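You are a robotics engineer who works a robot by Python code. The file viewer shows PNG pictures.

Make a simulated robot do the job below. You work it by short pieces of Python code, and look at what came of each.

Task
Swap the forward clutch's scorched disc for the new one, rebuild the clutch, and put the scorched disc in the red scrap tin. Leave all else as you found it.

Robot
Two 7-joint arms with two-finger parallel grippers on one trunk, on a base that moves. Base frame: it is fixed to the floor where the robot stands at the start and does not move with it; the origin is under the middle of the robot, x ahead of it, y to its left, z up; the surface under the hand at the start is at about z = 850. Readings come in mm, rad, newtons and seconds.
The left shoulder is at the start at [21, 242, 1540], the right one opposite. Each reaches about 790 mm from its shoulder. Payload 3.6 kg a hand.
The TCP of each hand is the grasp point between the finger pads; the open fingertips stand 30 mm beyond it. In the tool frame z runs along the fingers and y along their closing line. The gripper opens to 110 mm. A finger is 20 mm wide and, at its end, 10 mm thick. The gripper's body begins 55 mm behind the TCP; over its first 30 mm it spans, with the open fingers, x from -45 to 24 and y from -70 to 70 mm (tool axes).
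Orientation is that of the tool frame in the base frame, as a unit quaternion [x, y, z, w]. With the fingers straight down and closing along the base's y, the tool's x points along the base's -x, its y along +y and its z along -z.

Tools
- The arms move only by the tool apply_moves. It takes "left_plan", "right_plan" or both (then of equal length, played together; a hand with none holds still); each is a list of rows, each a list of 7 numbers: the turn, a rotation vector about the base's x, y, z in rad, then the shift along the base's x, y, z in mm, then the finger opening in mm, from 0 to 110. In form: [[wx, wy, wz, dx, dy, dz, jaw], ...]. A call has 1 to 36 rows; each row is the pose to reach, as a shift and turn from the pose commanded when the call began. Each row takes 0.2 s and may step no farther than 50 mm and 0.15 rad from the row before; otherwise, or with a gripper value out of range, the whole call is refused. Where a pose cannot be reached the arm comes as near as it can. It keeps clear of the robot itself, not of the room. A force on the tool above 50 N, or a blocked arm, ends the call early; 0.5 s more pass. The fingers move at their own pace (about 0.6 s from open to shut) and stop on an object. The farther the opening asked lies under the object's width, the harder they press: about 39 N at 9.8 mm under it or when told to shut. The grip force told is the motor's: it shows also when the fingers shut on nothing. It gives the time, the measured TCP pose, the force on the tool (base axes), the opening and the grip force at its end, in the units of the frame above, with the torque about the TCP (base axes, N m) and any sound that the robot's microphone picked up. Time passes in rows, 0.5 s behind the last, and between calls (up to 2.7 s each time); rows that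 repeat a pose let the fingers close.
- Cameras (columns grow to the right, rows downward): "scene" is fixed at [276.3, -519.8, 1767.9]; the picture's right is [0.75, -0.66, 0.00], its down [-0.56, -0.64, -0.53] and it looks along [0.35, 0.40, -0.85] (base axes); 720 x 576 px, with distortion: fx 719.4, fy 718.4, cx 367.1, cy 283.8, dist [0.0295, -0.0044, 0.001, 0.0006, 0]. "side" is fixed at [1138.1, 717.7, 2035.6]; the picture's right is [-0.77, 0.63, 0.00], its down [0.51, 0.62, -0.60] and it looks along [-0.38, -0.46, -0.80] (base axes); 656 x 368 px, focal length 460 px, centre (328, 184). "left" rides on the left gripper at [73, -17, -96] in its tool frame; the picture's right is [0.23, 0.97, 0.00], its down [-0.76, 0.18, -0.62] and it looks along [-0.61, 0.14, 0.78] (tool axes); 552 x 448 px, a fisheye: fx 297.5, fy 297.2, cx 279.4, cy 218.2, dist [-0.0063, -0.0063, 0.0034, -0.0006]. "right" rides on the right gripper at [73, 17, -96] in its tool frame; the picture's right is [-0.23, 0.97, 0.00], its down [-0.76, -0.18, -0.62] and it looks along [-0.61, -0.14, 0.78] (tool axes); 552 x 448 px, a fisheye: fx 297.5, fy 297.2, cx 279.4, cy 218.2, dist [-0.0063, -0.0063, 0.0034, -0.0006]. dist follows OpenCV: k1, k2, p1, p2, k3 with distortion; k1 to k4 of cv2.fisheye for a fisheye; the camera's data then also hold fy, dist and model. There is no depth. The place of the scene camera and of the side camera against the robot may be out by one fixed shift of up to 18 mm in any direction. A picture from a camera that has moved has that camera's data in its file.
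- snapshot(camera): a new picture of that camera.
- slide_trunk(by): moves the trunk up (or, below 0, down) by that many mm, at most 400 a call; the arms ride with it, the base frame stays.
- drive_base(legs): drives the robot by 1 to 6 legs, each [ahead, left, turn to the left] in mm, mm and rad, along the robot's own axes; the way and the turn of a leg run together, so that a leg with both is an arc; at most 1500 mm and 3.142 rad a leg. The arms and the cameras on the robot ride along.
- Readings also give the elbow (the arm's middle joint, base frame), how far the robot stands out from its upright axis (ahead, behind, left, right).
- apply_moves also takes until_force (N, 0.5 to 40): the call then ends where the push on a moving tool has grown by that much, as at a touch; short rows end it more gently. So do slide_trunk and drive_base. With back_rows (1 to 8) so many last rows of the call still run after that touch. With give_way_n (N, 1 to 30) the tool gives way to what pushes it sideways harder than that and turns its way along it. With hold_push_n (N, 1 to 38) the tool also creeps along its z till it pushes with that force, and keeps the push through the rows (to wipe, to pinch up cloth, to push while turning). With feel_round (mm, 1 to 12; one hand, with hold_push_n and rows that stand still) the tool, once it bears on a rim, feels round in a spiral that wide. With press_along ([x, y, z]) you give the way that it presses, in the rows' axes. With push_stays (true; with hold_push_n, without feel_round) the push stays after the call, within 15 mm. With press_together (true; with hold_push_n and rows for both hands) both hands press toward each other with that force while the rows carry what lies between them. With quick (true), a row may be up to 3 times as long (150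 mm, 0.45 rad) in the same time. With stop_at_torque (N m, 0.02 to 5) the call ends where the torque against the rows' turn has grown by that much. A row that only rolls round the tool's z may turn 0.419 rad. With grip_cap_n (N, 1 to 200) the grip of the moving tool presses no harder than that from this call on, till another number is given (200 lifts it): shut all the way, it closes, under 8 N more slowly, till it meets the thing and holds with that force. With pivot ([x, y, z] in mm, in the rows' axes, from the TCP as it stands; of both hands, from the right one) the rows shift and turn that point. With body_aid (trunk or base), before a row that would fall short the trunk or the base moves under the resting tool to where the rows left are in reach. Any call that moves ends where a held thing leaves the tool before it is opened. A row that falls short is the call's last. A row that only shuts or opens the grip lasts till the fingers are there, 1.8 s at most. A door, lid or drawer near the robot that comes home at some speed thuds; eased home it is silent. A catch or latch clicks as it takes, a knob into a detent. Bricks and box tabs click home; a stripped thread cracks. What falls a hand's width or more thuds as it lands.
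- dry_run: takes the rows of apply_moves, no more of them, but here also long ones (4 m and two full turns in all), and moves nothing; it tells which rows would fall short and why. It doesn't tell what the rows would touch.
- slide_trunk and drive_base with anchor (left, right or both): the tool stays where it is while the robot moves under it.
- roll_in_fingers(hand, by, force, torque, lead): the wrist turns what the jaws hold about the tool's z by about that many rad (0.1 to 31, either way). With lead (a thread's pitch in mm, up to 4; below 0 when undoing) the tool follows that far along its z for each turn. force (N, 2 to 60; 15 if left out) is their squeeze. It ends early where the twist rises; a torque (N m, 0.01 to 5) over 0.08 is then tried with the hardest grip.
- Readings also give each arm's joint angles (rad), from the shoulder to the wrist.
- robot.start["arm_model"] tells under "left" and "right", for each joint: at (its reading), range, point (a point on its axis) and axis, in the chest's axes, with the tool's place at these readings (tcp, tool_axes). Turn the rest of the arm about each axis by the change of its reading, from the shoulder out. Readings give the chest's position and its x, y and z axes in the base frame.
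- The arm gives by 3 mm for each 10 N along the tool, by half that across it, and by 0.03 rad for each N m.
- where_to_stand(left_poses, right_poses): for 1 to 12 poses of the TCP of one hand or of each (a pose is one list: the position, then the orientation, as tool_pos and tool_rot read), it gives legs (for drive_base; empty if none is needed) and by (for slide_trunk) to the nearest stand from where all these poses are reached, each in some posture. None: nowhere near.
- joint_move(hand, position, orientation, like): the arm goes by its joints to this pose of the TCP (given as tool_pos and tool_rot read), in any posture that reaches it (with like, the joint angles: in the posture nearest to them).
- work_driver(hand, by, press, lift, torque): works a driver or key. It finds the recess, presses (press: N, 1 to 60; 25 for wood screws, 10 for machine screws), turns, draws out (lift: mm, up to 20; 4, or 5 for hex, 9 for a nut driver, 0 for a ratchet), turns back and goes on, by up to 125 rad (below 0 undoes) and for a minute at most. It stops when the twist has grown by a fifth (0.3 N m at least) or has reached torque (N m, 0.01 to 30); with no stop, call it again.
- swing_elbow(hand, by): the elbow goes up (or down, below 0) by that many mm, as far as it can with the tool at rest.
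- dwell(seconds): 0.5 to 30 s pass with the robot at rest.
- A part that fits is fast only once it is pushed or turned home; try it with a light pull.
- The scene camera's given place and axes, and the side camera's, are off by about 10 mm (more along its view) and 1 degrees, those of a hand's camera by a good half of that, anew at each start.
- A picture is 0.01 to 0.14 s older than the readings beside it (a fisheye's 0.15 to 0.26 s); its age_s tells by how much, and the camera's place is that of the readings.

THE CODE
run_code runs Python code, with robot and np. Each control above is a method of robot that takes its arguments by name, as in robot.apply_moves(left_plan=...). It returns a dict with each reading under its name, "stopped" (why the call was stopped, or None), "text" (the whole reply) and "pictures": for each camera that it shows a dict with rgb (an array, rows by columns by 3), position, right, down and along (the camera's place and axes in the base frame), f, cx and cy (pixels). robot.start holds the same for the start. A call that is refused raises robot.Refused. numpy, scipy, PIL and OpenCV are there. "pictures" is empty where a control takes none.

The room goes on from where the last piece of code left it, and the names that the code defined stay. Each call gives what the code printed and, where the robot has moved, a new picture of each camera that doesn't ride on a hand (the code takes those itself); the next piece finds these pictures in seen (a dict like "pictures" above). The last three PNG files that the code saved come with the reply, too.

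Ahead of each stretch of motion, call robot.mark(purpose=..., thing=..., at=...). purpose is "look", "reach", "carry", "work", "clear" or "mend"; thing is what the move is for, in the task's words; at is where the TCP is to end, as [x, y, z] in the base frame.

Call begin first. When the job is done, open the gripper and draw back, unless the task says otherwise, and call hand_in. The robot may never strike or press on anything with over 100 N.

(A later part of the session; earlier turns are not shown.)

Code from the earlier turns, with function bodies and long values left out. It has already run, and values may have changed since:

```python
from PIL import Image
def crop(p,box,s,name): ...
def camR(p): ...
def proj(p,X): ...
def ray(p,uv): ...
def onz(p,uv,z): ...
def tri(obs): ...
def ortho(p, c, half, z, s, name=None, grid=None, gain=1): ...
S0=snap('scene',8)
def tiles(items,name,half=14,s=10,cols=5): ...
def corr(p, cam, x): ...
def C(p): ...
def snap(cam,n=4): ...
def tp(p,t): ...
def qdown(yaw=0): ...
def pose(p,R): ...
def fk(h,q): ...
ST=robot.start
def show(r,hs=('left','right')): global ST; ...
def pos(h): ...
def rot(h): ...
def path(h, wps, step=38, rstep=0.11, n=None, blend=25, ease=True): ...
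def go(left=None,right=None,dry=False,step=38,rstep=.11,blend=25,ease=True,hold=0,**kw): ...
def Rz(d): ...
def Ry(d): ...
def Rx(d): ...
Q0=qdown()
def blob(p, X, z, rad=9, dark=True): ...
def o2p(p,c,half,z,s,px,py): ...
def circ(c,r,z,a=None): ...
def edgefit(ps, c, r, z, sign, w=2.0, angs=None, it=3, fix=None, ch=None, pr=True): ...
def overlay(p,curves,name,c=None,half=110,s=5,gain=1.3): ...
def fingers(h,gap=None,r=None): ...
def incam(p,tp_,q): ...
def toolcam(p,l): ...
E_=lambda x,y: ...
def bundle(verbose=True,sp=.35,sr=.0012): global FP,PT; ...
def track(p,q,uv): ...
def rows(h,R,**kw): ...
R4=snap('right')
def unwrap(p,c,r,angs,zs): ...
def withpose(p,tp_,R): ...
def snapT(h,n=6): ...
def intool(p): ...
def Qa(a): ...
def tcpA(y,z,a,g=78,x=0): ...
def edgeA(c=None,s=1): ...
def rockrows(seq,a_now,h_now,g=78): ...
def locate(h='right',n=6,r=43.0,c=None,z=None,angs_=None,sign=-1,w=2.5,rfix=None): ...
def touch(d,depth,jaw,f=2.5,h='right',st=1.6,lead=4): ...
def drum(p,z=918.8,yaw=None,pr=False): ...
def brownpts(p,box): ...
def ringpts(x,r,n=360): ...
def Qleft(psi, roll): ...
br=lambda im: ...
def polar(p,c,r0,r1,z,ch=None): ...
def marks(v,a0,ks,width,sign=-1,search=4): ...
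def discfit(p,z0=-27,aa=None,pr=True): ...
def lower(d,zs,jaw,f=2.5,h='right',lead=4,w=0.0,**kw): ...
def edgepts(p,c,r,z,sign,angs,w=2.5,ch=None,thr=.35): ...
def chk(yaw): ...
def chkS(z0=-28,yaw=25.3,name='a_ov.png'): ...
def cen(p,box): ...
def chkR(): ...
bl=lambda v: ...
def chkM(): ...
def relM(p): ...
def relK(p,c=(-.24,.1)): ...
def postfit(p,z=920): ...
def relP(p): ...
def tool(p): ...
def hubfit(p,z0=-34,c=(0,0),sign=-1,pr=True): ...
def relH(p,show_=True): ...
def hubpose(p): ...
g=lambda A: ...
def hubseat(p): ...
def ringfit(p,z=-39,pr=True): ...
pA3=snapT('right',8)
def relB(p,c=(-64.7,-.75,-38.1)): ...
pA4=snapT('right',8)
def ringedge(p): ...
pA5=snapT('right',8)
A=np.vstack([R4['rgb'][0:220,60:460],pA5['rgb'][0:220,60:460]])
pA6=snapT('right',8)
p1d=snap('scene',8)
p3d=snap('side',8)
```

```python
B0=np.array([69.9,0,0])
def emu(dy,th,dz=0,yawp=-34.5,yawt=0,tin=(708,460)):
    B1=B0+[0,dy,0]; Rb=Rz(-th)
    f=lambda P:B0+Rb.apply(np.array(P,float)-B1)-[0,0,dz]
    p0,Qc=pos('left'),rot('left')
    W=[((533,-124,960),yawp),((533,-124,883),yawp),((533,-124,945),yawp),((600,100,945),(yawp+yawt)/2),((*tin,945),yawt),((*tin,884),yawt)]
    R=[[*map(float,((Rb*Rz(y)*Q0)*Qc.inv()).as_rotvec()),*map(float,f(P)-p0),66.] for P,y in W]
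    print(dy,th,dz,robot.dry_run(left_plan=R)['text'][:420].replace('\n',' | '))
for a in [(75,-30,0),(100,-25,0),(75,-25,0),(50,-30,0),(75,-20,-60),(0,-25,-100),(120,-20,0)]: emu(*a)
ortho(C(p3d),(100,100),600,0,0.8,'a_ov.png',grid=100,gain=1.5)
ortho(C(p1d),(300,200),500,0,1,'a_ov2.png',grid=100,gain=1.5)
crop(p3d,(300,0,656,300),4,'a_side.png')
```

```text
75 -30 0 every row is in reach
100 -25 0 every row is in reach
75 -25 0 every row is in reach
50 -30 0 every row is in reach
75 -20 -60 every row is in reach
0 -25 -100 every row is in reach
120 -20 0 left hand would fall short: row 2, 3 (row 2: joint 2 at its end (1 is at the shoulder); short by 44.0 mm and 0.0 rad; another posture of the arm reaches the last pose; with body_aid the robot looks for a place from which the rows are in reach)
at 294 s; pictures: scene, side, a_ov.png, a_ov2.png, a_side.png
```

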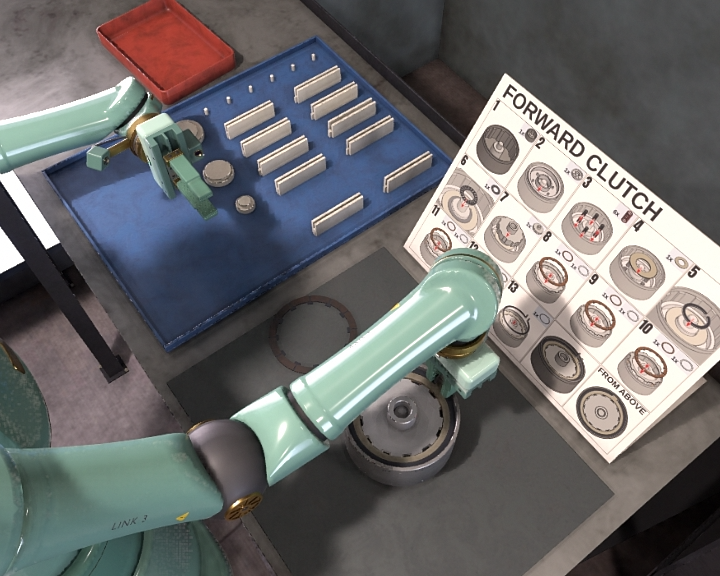

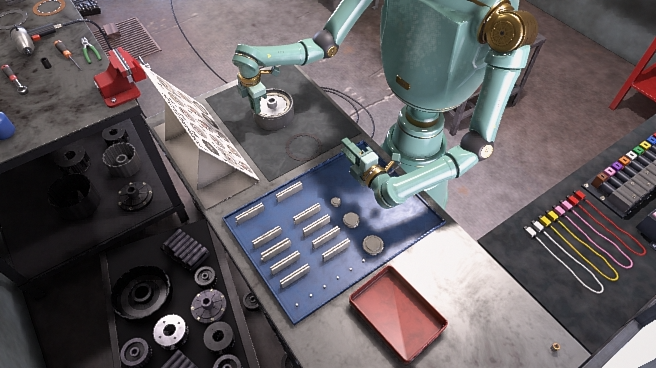

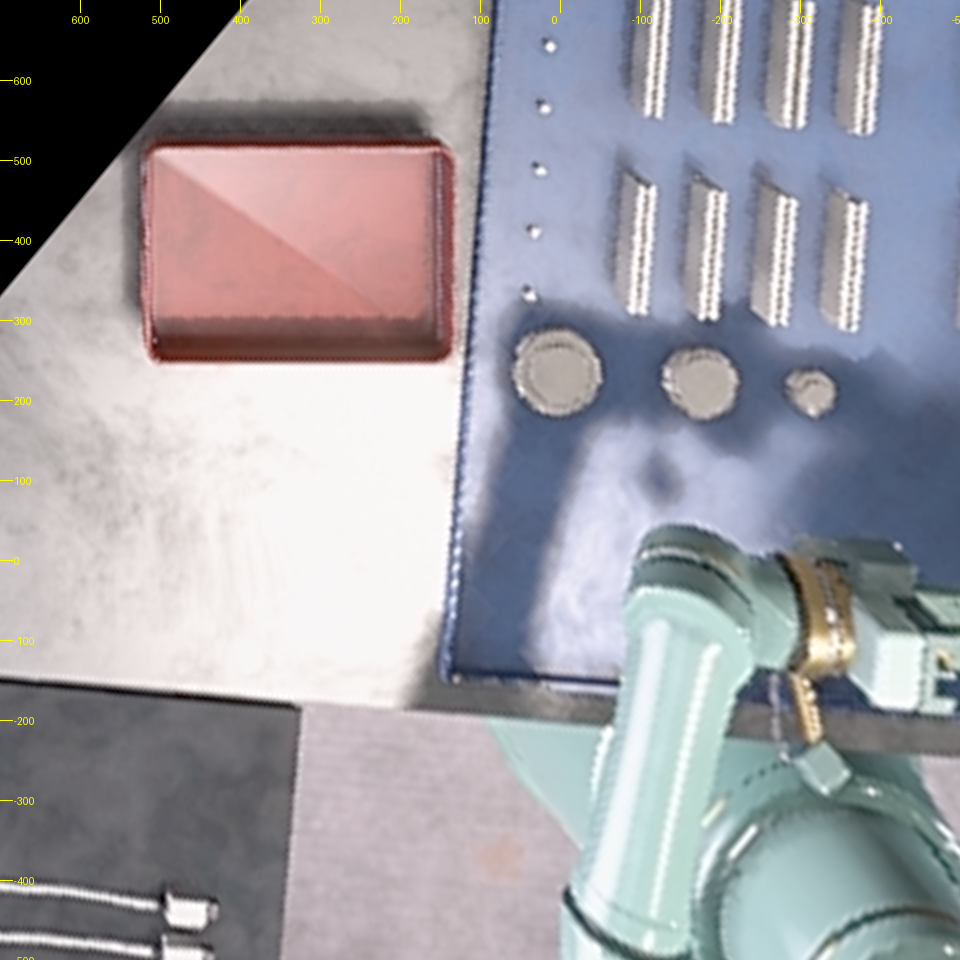

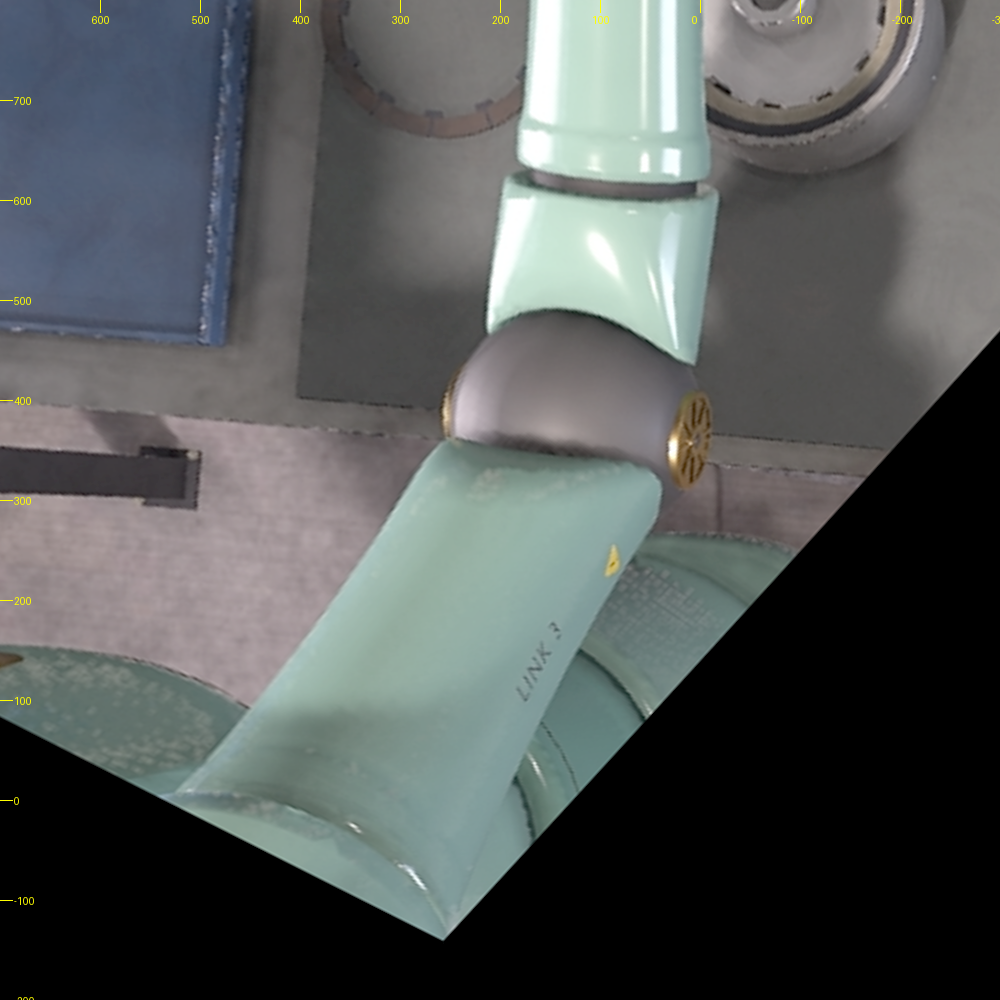

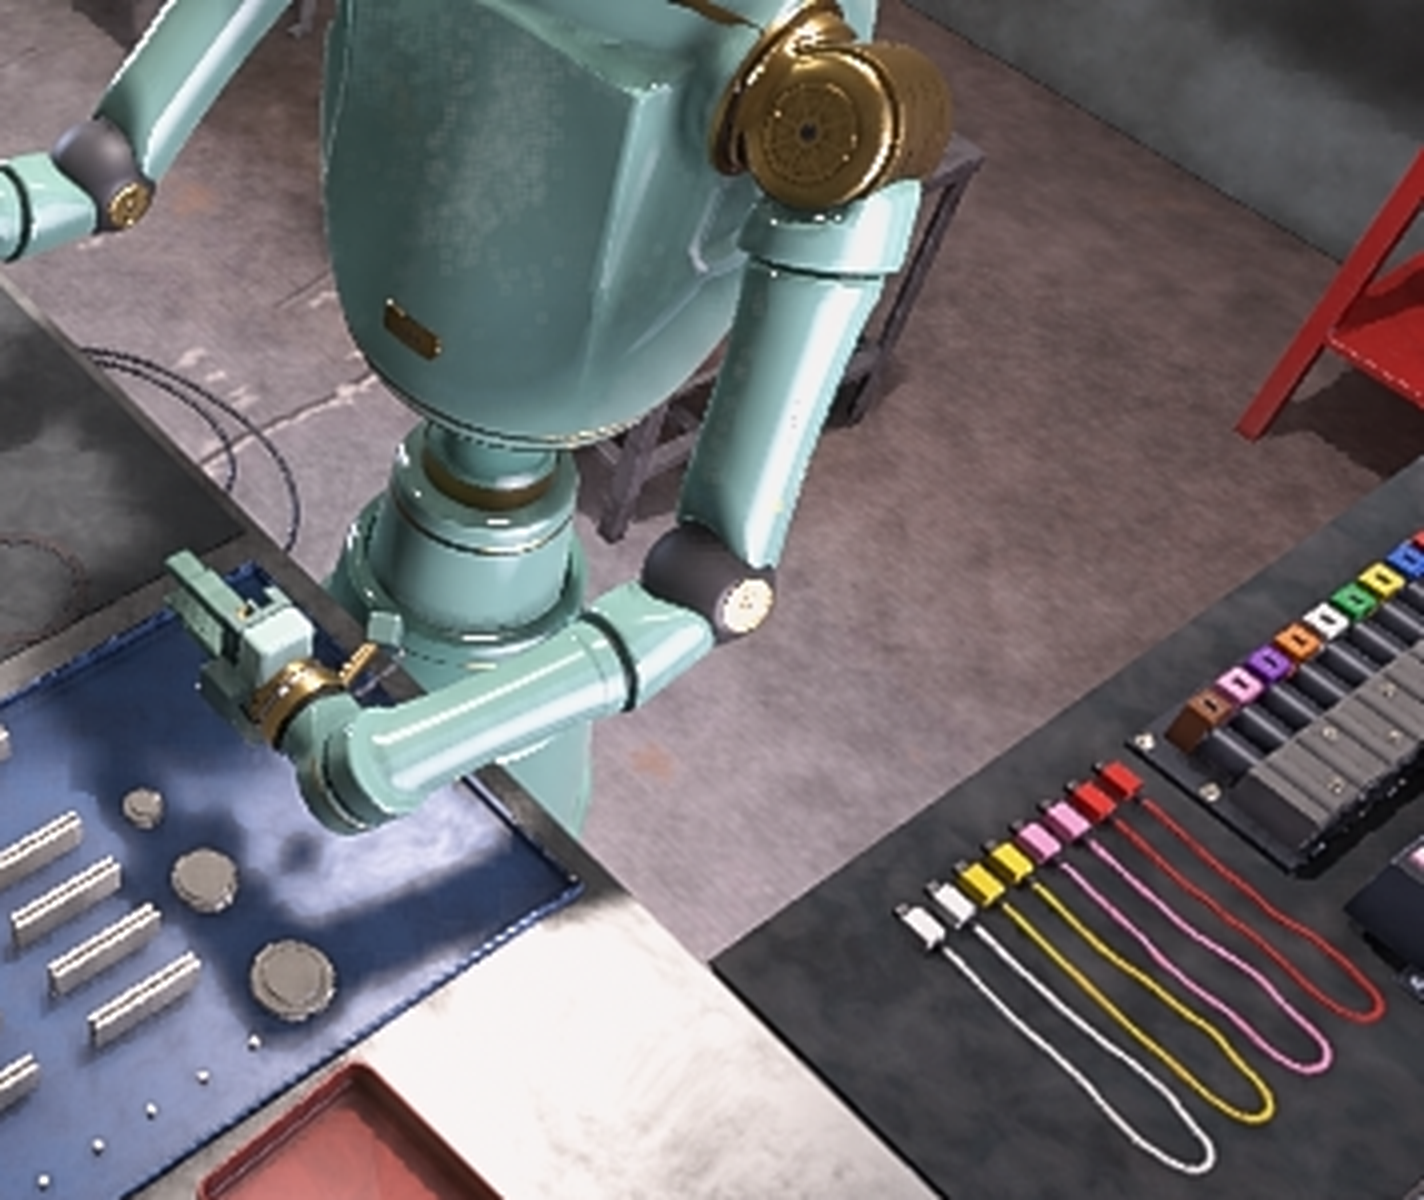

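```python
robot.mark(purpose='clear',thing='big snap ring',at=[525,-385,1005])
r=rows('right',[[0,0,0,0,0,-.8,0],[0,0,0,0,0,-.8,32],[0,0,0,0,0,6,34]])
pA7=snapT('right',8)
p0=pos('right')
Rw=[((p0[0],p0[1],990),None,40),((525,-385,1005),None,50)]
Lw=[((550,48,990),Rz(-6.5)*Q0,66)]
go(left=Lw,right=Rw,dry=True,rstep=.14)
r=go(left=Lw,right=Rw,rstep=.14)
p1e=snap('scene',8)
A=np.hstack([S0['rgb'][340:500,325:480],p1e['rgb'][340:500,325:480]])
Image.fromarray(A).resize((1550,800),Image.LANCZOS).save('a_ov.png')
print(r['left_elbow'],r['left_joint angles'],r['stands out'])
```

```text
t 295.7 stopped=None
 right p=[ 592.6 -312.9  957.2] rot=[-0.23  0.23 -4.93] F=[0.3 0.9 0.8] M=[-0.04  0.02 -0.01] gap=33.9 gf=0.0
 right joints allow a turn about the tool's z of: [1.047, -5.585]
13 every row is in reach
t 299.1 stopped=None
 left p=[549.9  48.4 991.1] rot=[ 0.34 -0.23 -6.31] F=[-0.6  0.2  1.1] M=[-0.02 -0.02  0.  ] gap=66.0 gf=0.0
 right p=[ 524.2 -386.3 1005.5] rot=[-0.23  0.23 -4.81] F=[ 0.   0.7 -0.6] M=[-0.02  0.   -0.01] gap=49.7 gf=0.1
 left joints allow a turn about the tool's z of: [4.538, -1.396]
 right joints allow a turn about the tool's z of: [0.873, -5.411]
[383.3, 282.5, 1165.7] [1.086, 0.216, -1.194, 1.384, 1.705, -2.084, 1.634] [536.0, 302.0, 355.0, 452.0]
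at 299 s; pictures: scene, side, a_ov.png
```

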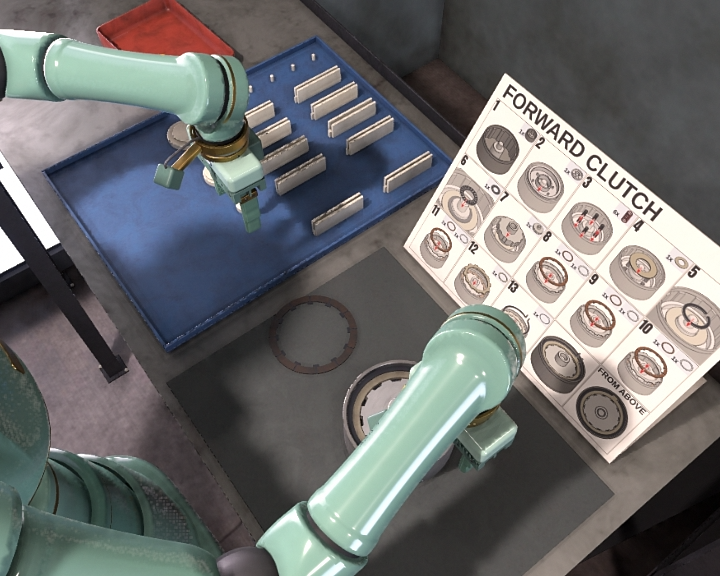

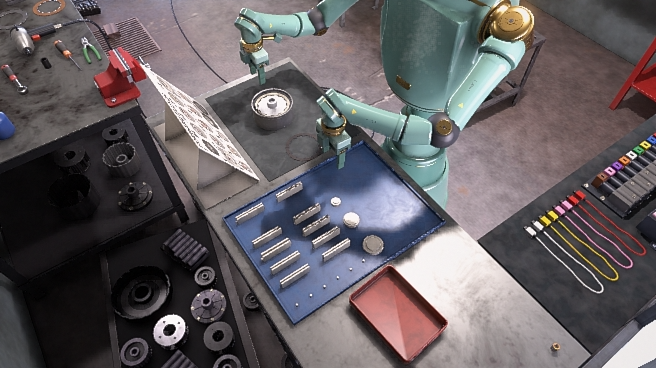

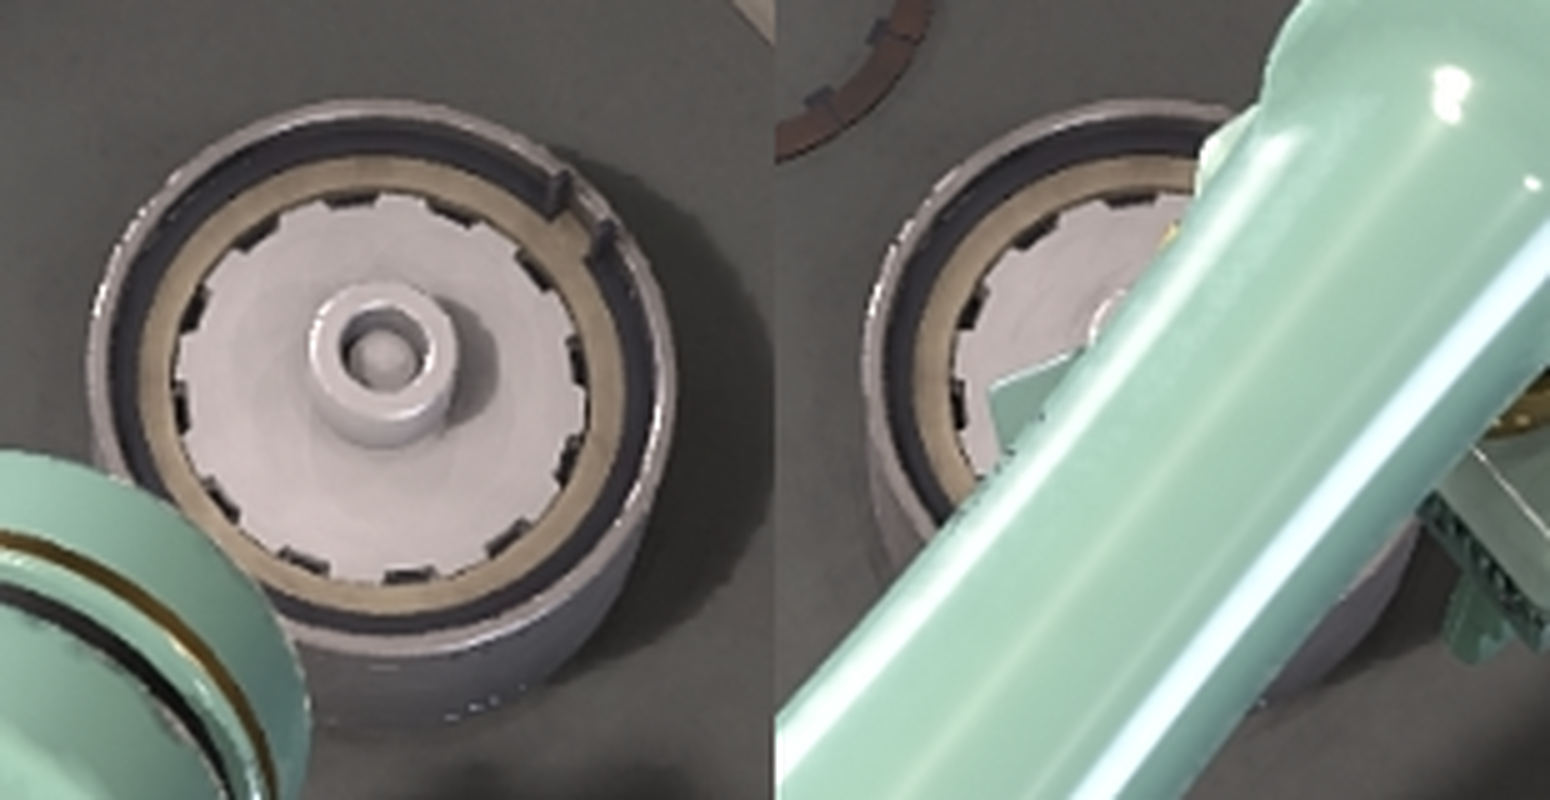

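```python
for uv in [(452,133),(516,105),(612,108)]:
    d=ray(C(p3d),np.array(uv,float))[0]; o=C(p3d)['position']; print(uv,o+d*(-o[2]/d[2]))
B0=np.array([69.9,0,0])
def emu2(B1,th,yawp=-34.5,yawt=0,tin=(708,465)):
    Rb=Rz(-th); f=lambda P:B0+Rb.apply(np.array(P,float)-B1)
    p0,Qc=pos('left'),rot('left')
    W=[((533,-124,960),yawp),((538,-134,880),yawp),((533,-124,945),yawp),((600,100,945),(yawp+yawt)/2),((*tin,945),yawt),((tin[0]+12,tin[1]+5,880),yawt)]
    R=[[*map(float,((Rb*Rz(y)*Q0)*Qc.inv()).as_rotvec()),*map(float,f(P)-p0),66.] for P,y in W]
    t=robot.dry_run(left_plan=R)['text']; print(B1,th,t[:300]); return 'every row' in t
ok=[emu2(np.array(b),-28) for b in ([70,65,0],[85,62,0])]
```

```text
(452, 133) [-650.29 -243.37    0.  ]
(516, 105) [-1144.56  -143.38     0.  ]
(612, 108) [-1587.59   259.78     0.  ]
[70 65  0] -28 every row is in reach
[85 62  0] -28 every row is in reach
at 299 s; pictures: scene, side
```

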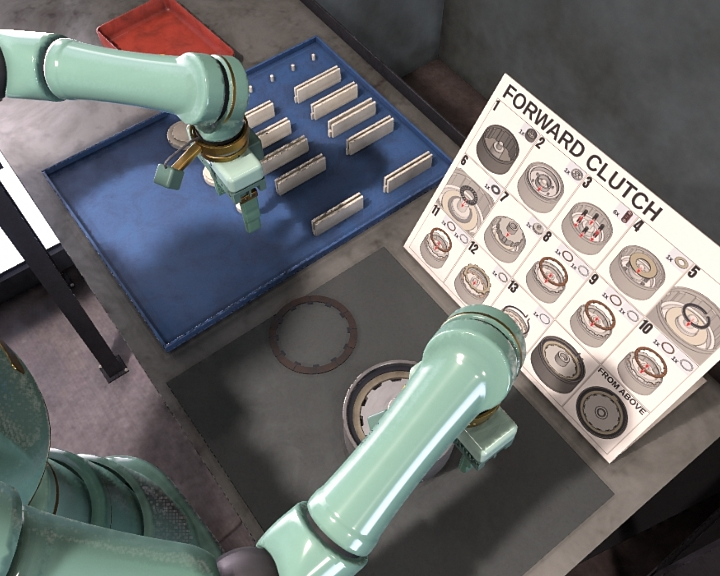

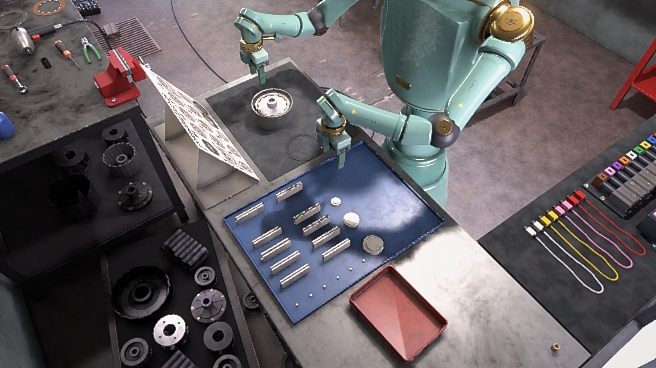

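```python
robot.mark(purpose='reach',thing='scorched disc',at=[533,-124,883])
r=robot.drive_base(legs=[[-8,65,-0.49]]); show(r); print(r['robot x, y, heading'])
pL1=snapT('left',8); p1f=snap('scene',8)
Image.fromarray(pL1['rgb']).resize((1104,896),Image.LANCZOS).save('a_left.png')
A=np.hstack([S0['rgb'][340:500,325:480],p1f['rgb'][340:500,325:480]])
Image.fromarray(A).resize((1550,800),Image.LANCZOS).save('a_ov.png')
```

```text
t 300.9 stopped=None
 left p=[ 525.8 -117.1  991.6] rot=[  0.35  -0.12 -34.08] F=[ 0.4 -0.3 -0.8] M=[-0.02  0.02 -0.03] gap=66.0 gf=0.1
 right p=[ 301.2 -488.7 1004.6] rot=[ -0.23   0.23 -32.63] F=[-0.5  1.1  0.3] M=[-0.02  0.03 -0.02] gap=49.7 gf=0.2
[77.8, 65.0, -0.487]
at 301 s; pictures: scene, side, a_left.png, a_ov.png
```

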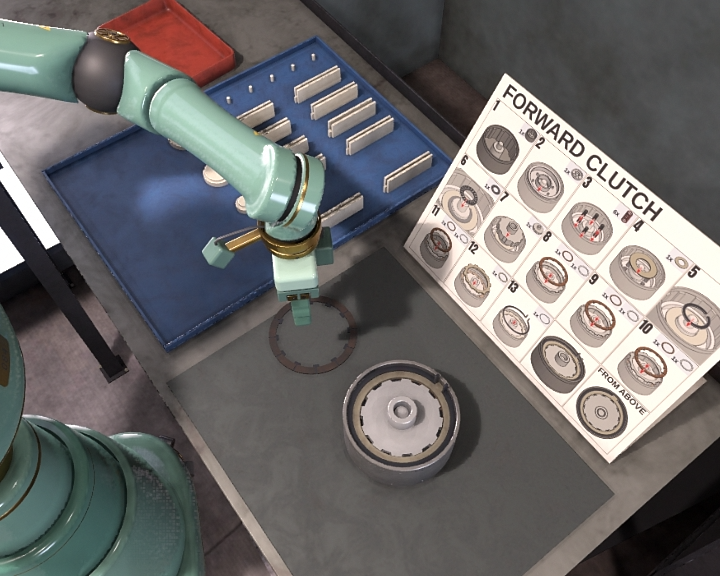

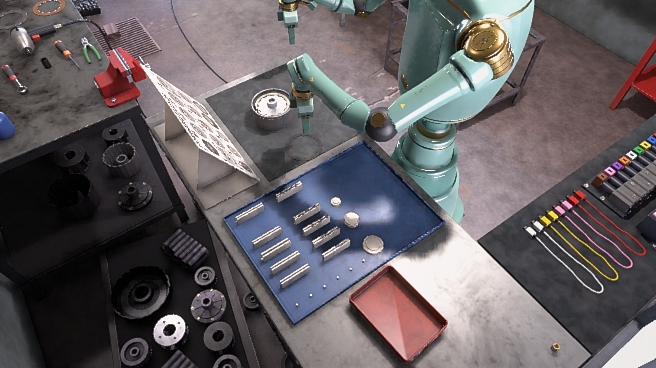

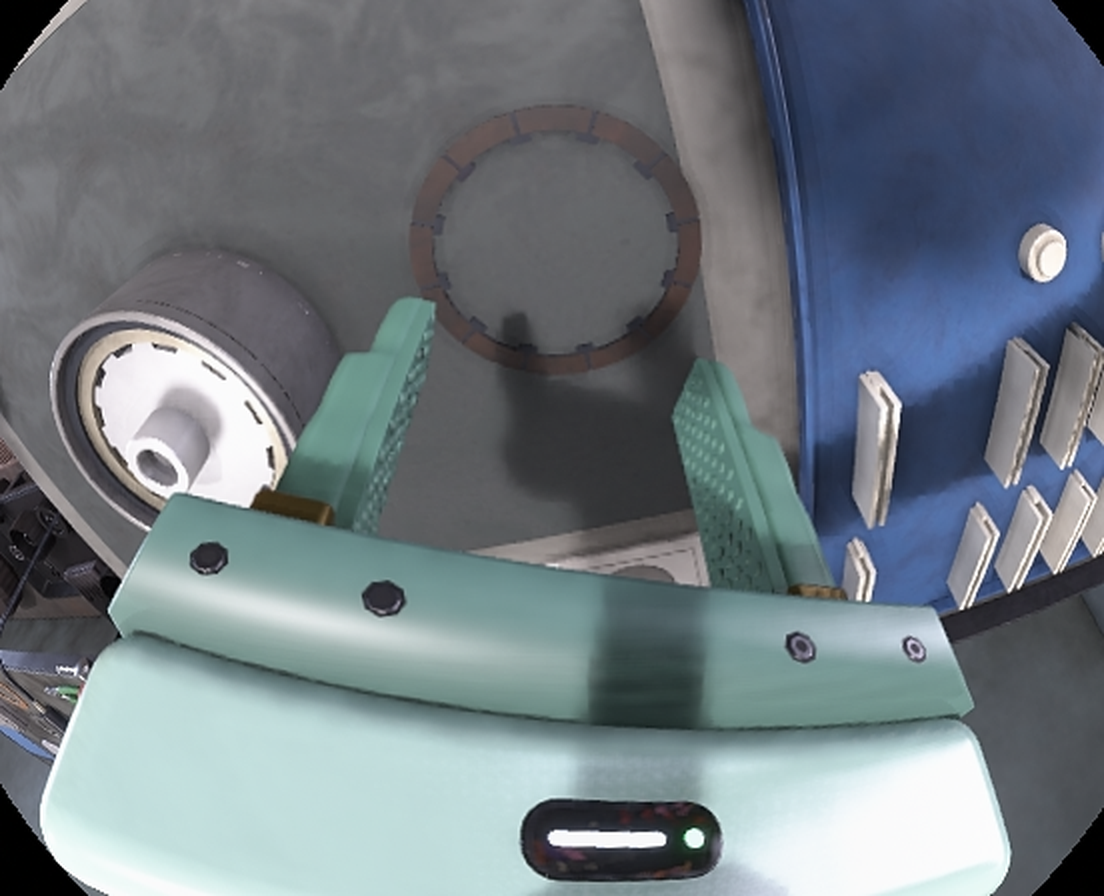

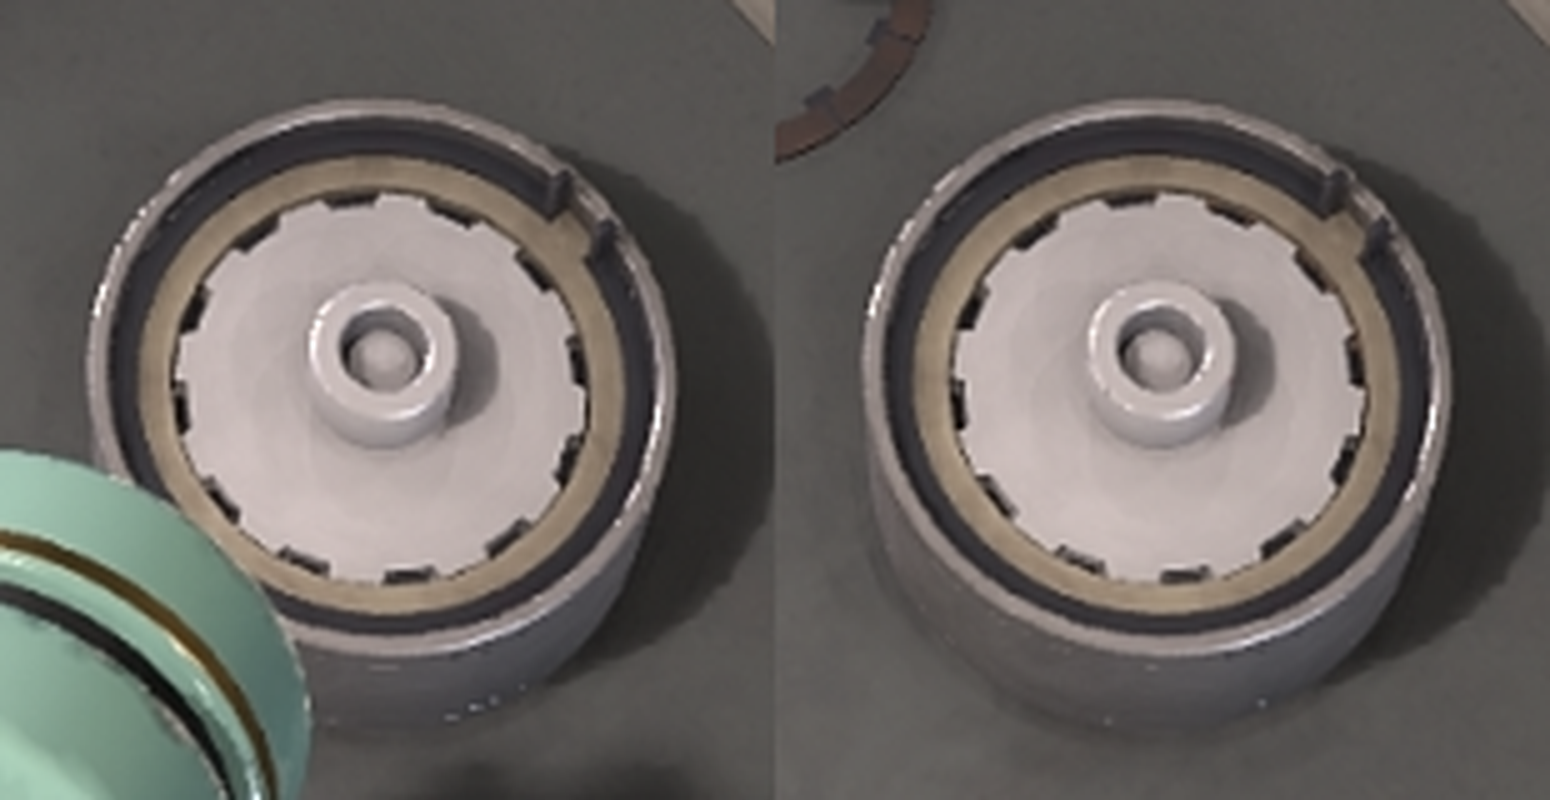

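```python
s=edgefit([pL1],(533,-124),62.3,856,-1,w=5,angs=[np.arange(0,360,4)],fix={2:62.3},ch=lambda v:br(v)*3)
v=polar(pL1,s[:2],54,60,s[3],ch=br); print(marks(v,25.5,range(12),2.0))
QL=Rz(-34.5)*Q0
r=go(left=[((532.5,-123.5,940),QL,68),((532.5,-123.5,891),QL,68)],blend=15,hold=3)
pL2=snapT('left',8); q=intool(pL2)
aL=[np.r_[np.arange(105,255,3),np.arange(-40,40,3)]]
s=edgefit([q],(0,0),62.3,-35,-1,w=5,angs=aL,fix={2:62.3},ch=lambda v:br(v)*3)
v=polar(q,s[:2],54,60,s[3],ch=br); print(marks(v,0,[4,5,6,7,8,11,0,1],2.0))
overlay(q,[circ(s,62.3,s[3]),circ(s,48.8,s[3])],'a_ov2.png',c=(276,150),half=145,s=4,gain=1.3)
```

```text
circle [ 535.73 -122.49   62.3   854.78] n 90 mad 0.21
[np.float64(25.15), np.float64(24.95), np.float64(24.8), np.float64(24.6), np.float64(24.7), np.float64(24.65), np.float64(24.6), np.float64(24.6), np.float64(24.6), np.float64(24.7), np.float64(24.85), np.float64(24.9)]
t 302.6 stopped=None
 left p=[ 531.  -121.9  891.4] rot=[  0.    0.  -34.3] F=[0.4 0.6 0.7] M=[-0.02  0.03 -0.02] gap=68.0 gf=0.1
 left_mean force: [0.29, -0.01, -0.42]
 right_mean force: [0.04, -0.04, -0.14]
 left joints allow a turn about the tool's z of: [4.189, -1.745]
circle [  2.68   0.57  62.3  -35.85] n 77 mad 0.21
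[np.float64(-0.65), np.float64(-0.65), np.float64(-0.75), np.float64(-0.85), np.float64(-0.95), np.float64(-0.85), np.float64(-0.8), np.float64(-0.85)]
at 303 s; pictures: scene, side, a_ov2.png
```

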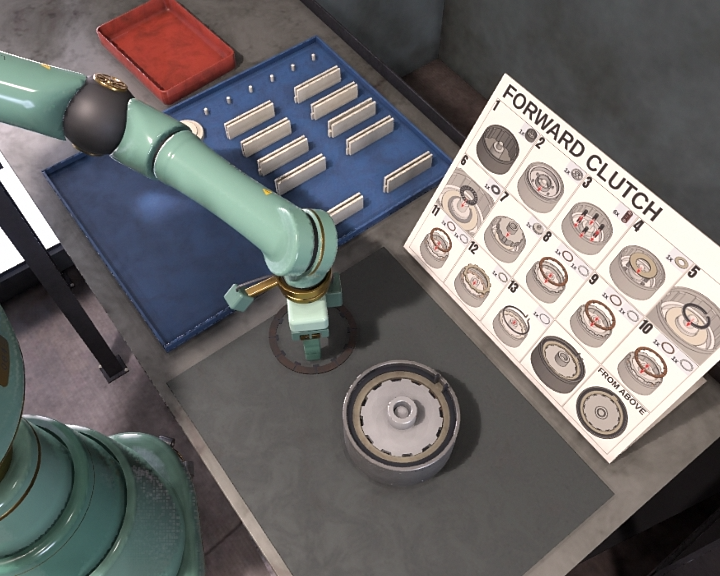

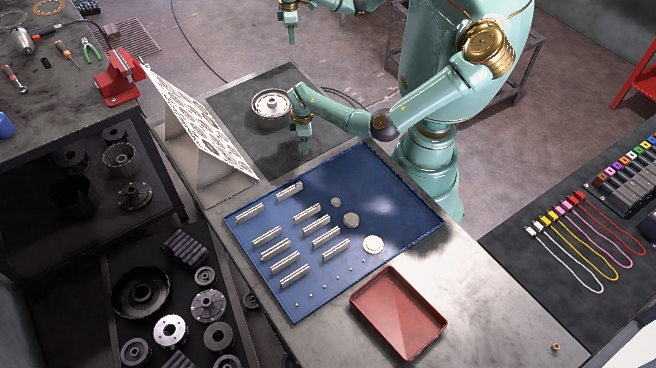

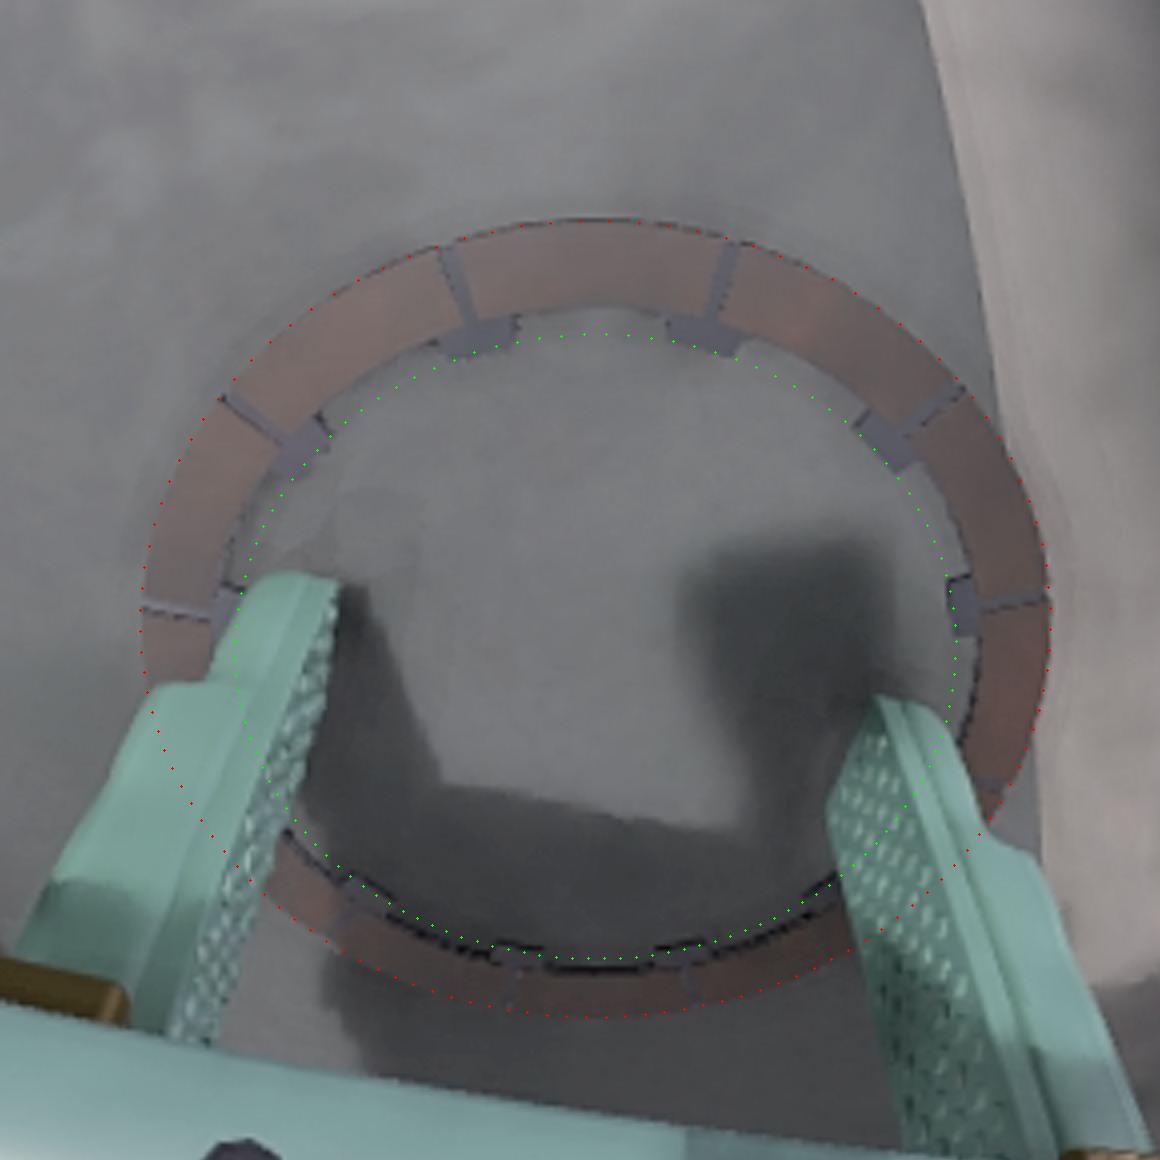

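```python
r=lower((2.2,-1.0),[2,4,6,7.5,9,10.5,12,13.5],69,f=4.5,h='left',lead=4,w=-0.6)
r=rows('left',[[0,0,0,0,0,0,74],[0,0,0,0,0,0,82.5]])
pL3=snapT('left',8); q=intool(pL3)
s=edgefit([q],(0,0),62.3,-27.5,-1,w=4,angs=aL,fix={2:62.3},ch=lambda v:br(v)*3)
if 77<r['left_finger_gap']<80.5:
    robot.mark(purpose='carry',thing='scorched disc',at=[708,467,885])
    r=rows('left',[[0,0,0,0,0,z,82.5] for z in (1,2.5,5,9,13,13)])
    pL4=snapT('left',8); q=intool(pL4)
    s=edgefit([q],(0,0),62.3,-27.5,-1,w=4,angs=aL,fix={2:62.3},ch=lambda v:br(v)*3)
    A=np.hstack([pL3['rgb'][30:300,120:440],pL4['rgb'][30:300,120:440]])
    Image.fromarray(A).resize((1600,675),Image.LANCZOS).save('a_ov.png')
```

```text
t 304.4 stopped=stopped in row 7 (left hand): the force on the tool changed by as much as was asked; the commanded pose now lies on the row's line, as far along as the tool got
 left p=[ 534.8 -124.   883.4] rot=[  0.     0.12 -34.8 ] F=[-1.3  0.1  1.5] M=[-0.06  0.03 -0.06] gap=68.9 gf=0.1
 left joints allow a turn about the tool's z of: [4.189, -1.745]
 stopped in row 7 (left hand): the force on the tool changed by as much as was asked; the commanded pose now lies on the row's line, as far along as the tool got
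t 310.0 stopped=None
 left p=[ 533.5 -124.6  883.6] rot=[  0.    -0.23 -35.06] F=[-0.4 -0.3  1. ] M=[ 0.04 -0.04 -0.01] gap=78.4 gf=0.0
 left_mean force: [0.28, -0.36, 0.91]
 right_mean force: [0.02, -0.09, -0.06]
 left joints allow a turn about the tool's z of: [4.189, -1.745]
circle [ -0.95  -0.16  62.3  -27.74] n 77 mad 0.18
t 311.6 stopped=None
 left p=[ 534.6 -124.5  895.9] rot=[ -0.12  -0.23 -35.06] F=[0.7 0.  0.1] M=[ 0.01 -0.02  0.03] gap=78.4 gf=0.1
 left joints allow a turn about the tool's z of: [4.189, -1.745]
circle [ -1.    -0.05  62.3  -27.74] n 77 mad 0.21
at 312 s; pictures: scene, side, a_ov.png
```

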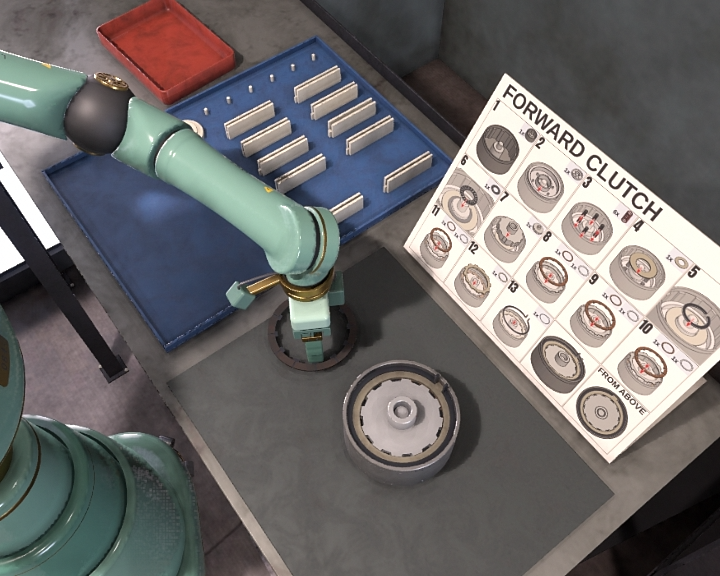

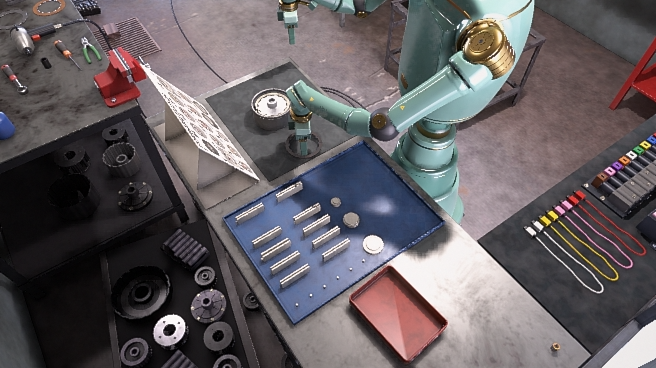

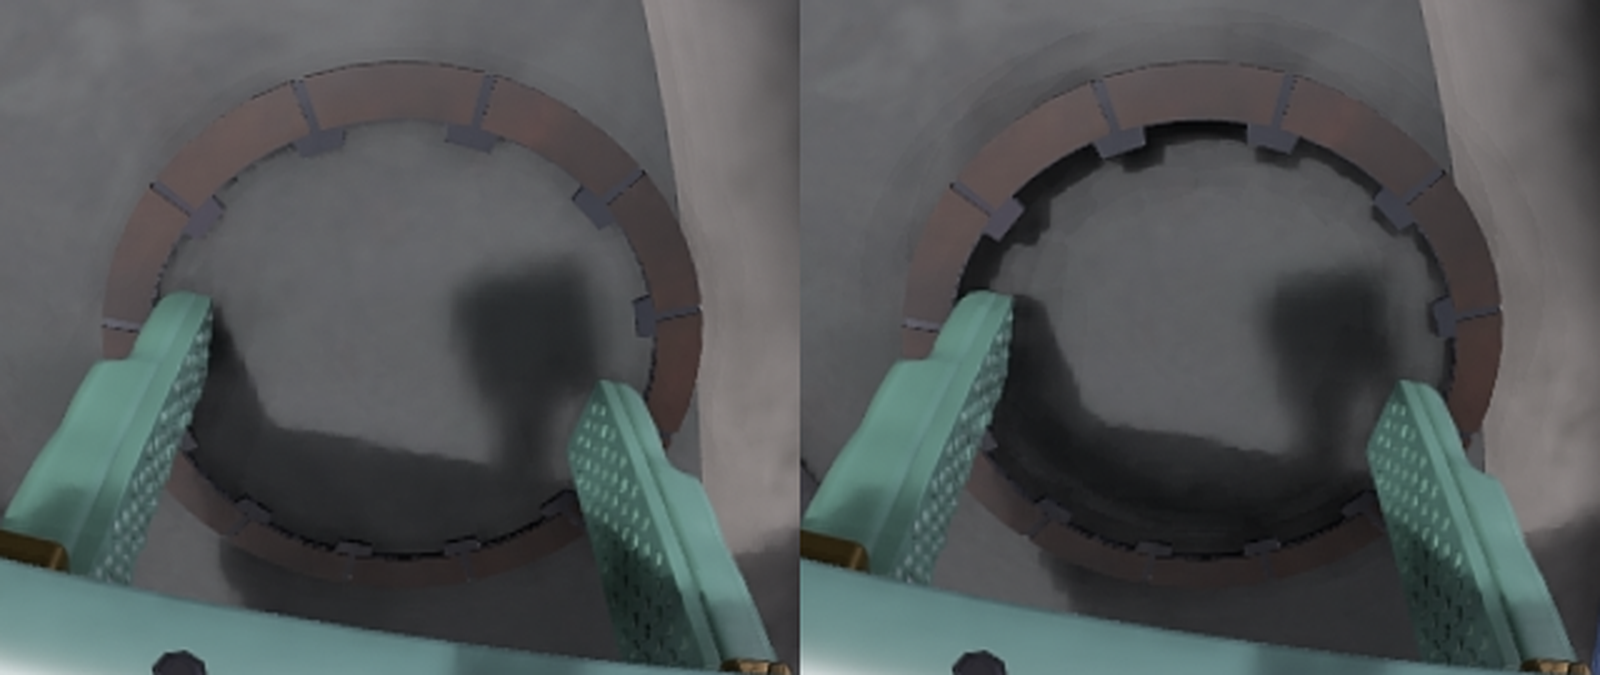

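```python
W=[((537,-113,922),Rz(-34)*Q0,None),((549,-70,937),Rz(-31)*Q0,None),((708,467,937),Rz(0)*Q0,None)]
go(left=W,step=20.5,blend=16,hold=2,dry=True)
n=len(path('left',W,20.5,.11,None,16)); print(n)
if n<=34:
    r=go(left=W,step=20.5,blend=16,hold=2)
    pL5=snapT('left',8); q=intool(pL5)
    s=edgefit([q],(-1,0),52,-27.5,+1,w=3,angs=aL,fix={2:52},ch=lambda v:-br(v))
    Image.fromarray(pL5['rgb']).resize((1104,896),Image.LANCZOS).save('a_left.png')
    ortho(C(pL5),(708,480),140,886,3.5,'a_ov.png',grid=20)
```

```text
33 every row is in reach
33
t 318.7 stopped=None
 left p=[708.  466.2 937.3] rot=[ 0.    0.   -0.23] F=[-0.2  0.8  0.2] M=[-0.04 -0.06  0.02] gap=78.4 gf=0.1
 left_mean force: [0.44, 0.51, -0.3]
 right_mean force: [-0.05, 0.0, 0.31]
 left joints allow a turn about the tool's z of: [3.491, -2.443]
circle [ -0.87   0.08  52.   -29.77] n 77 mad 0.20
at 319 s; pictures: scene, side, a_left.png, a_ov.png
```

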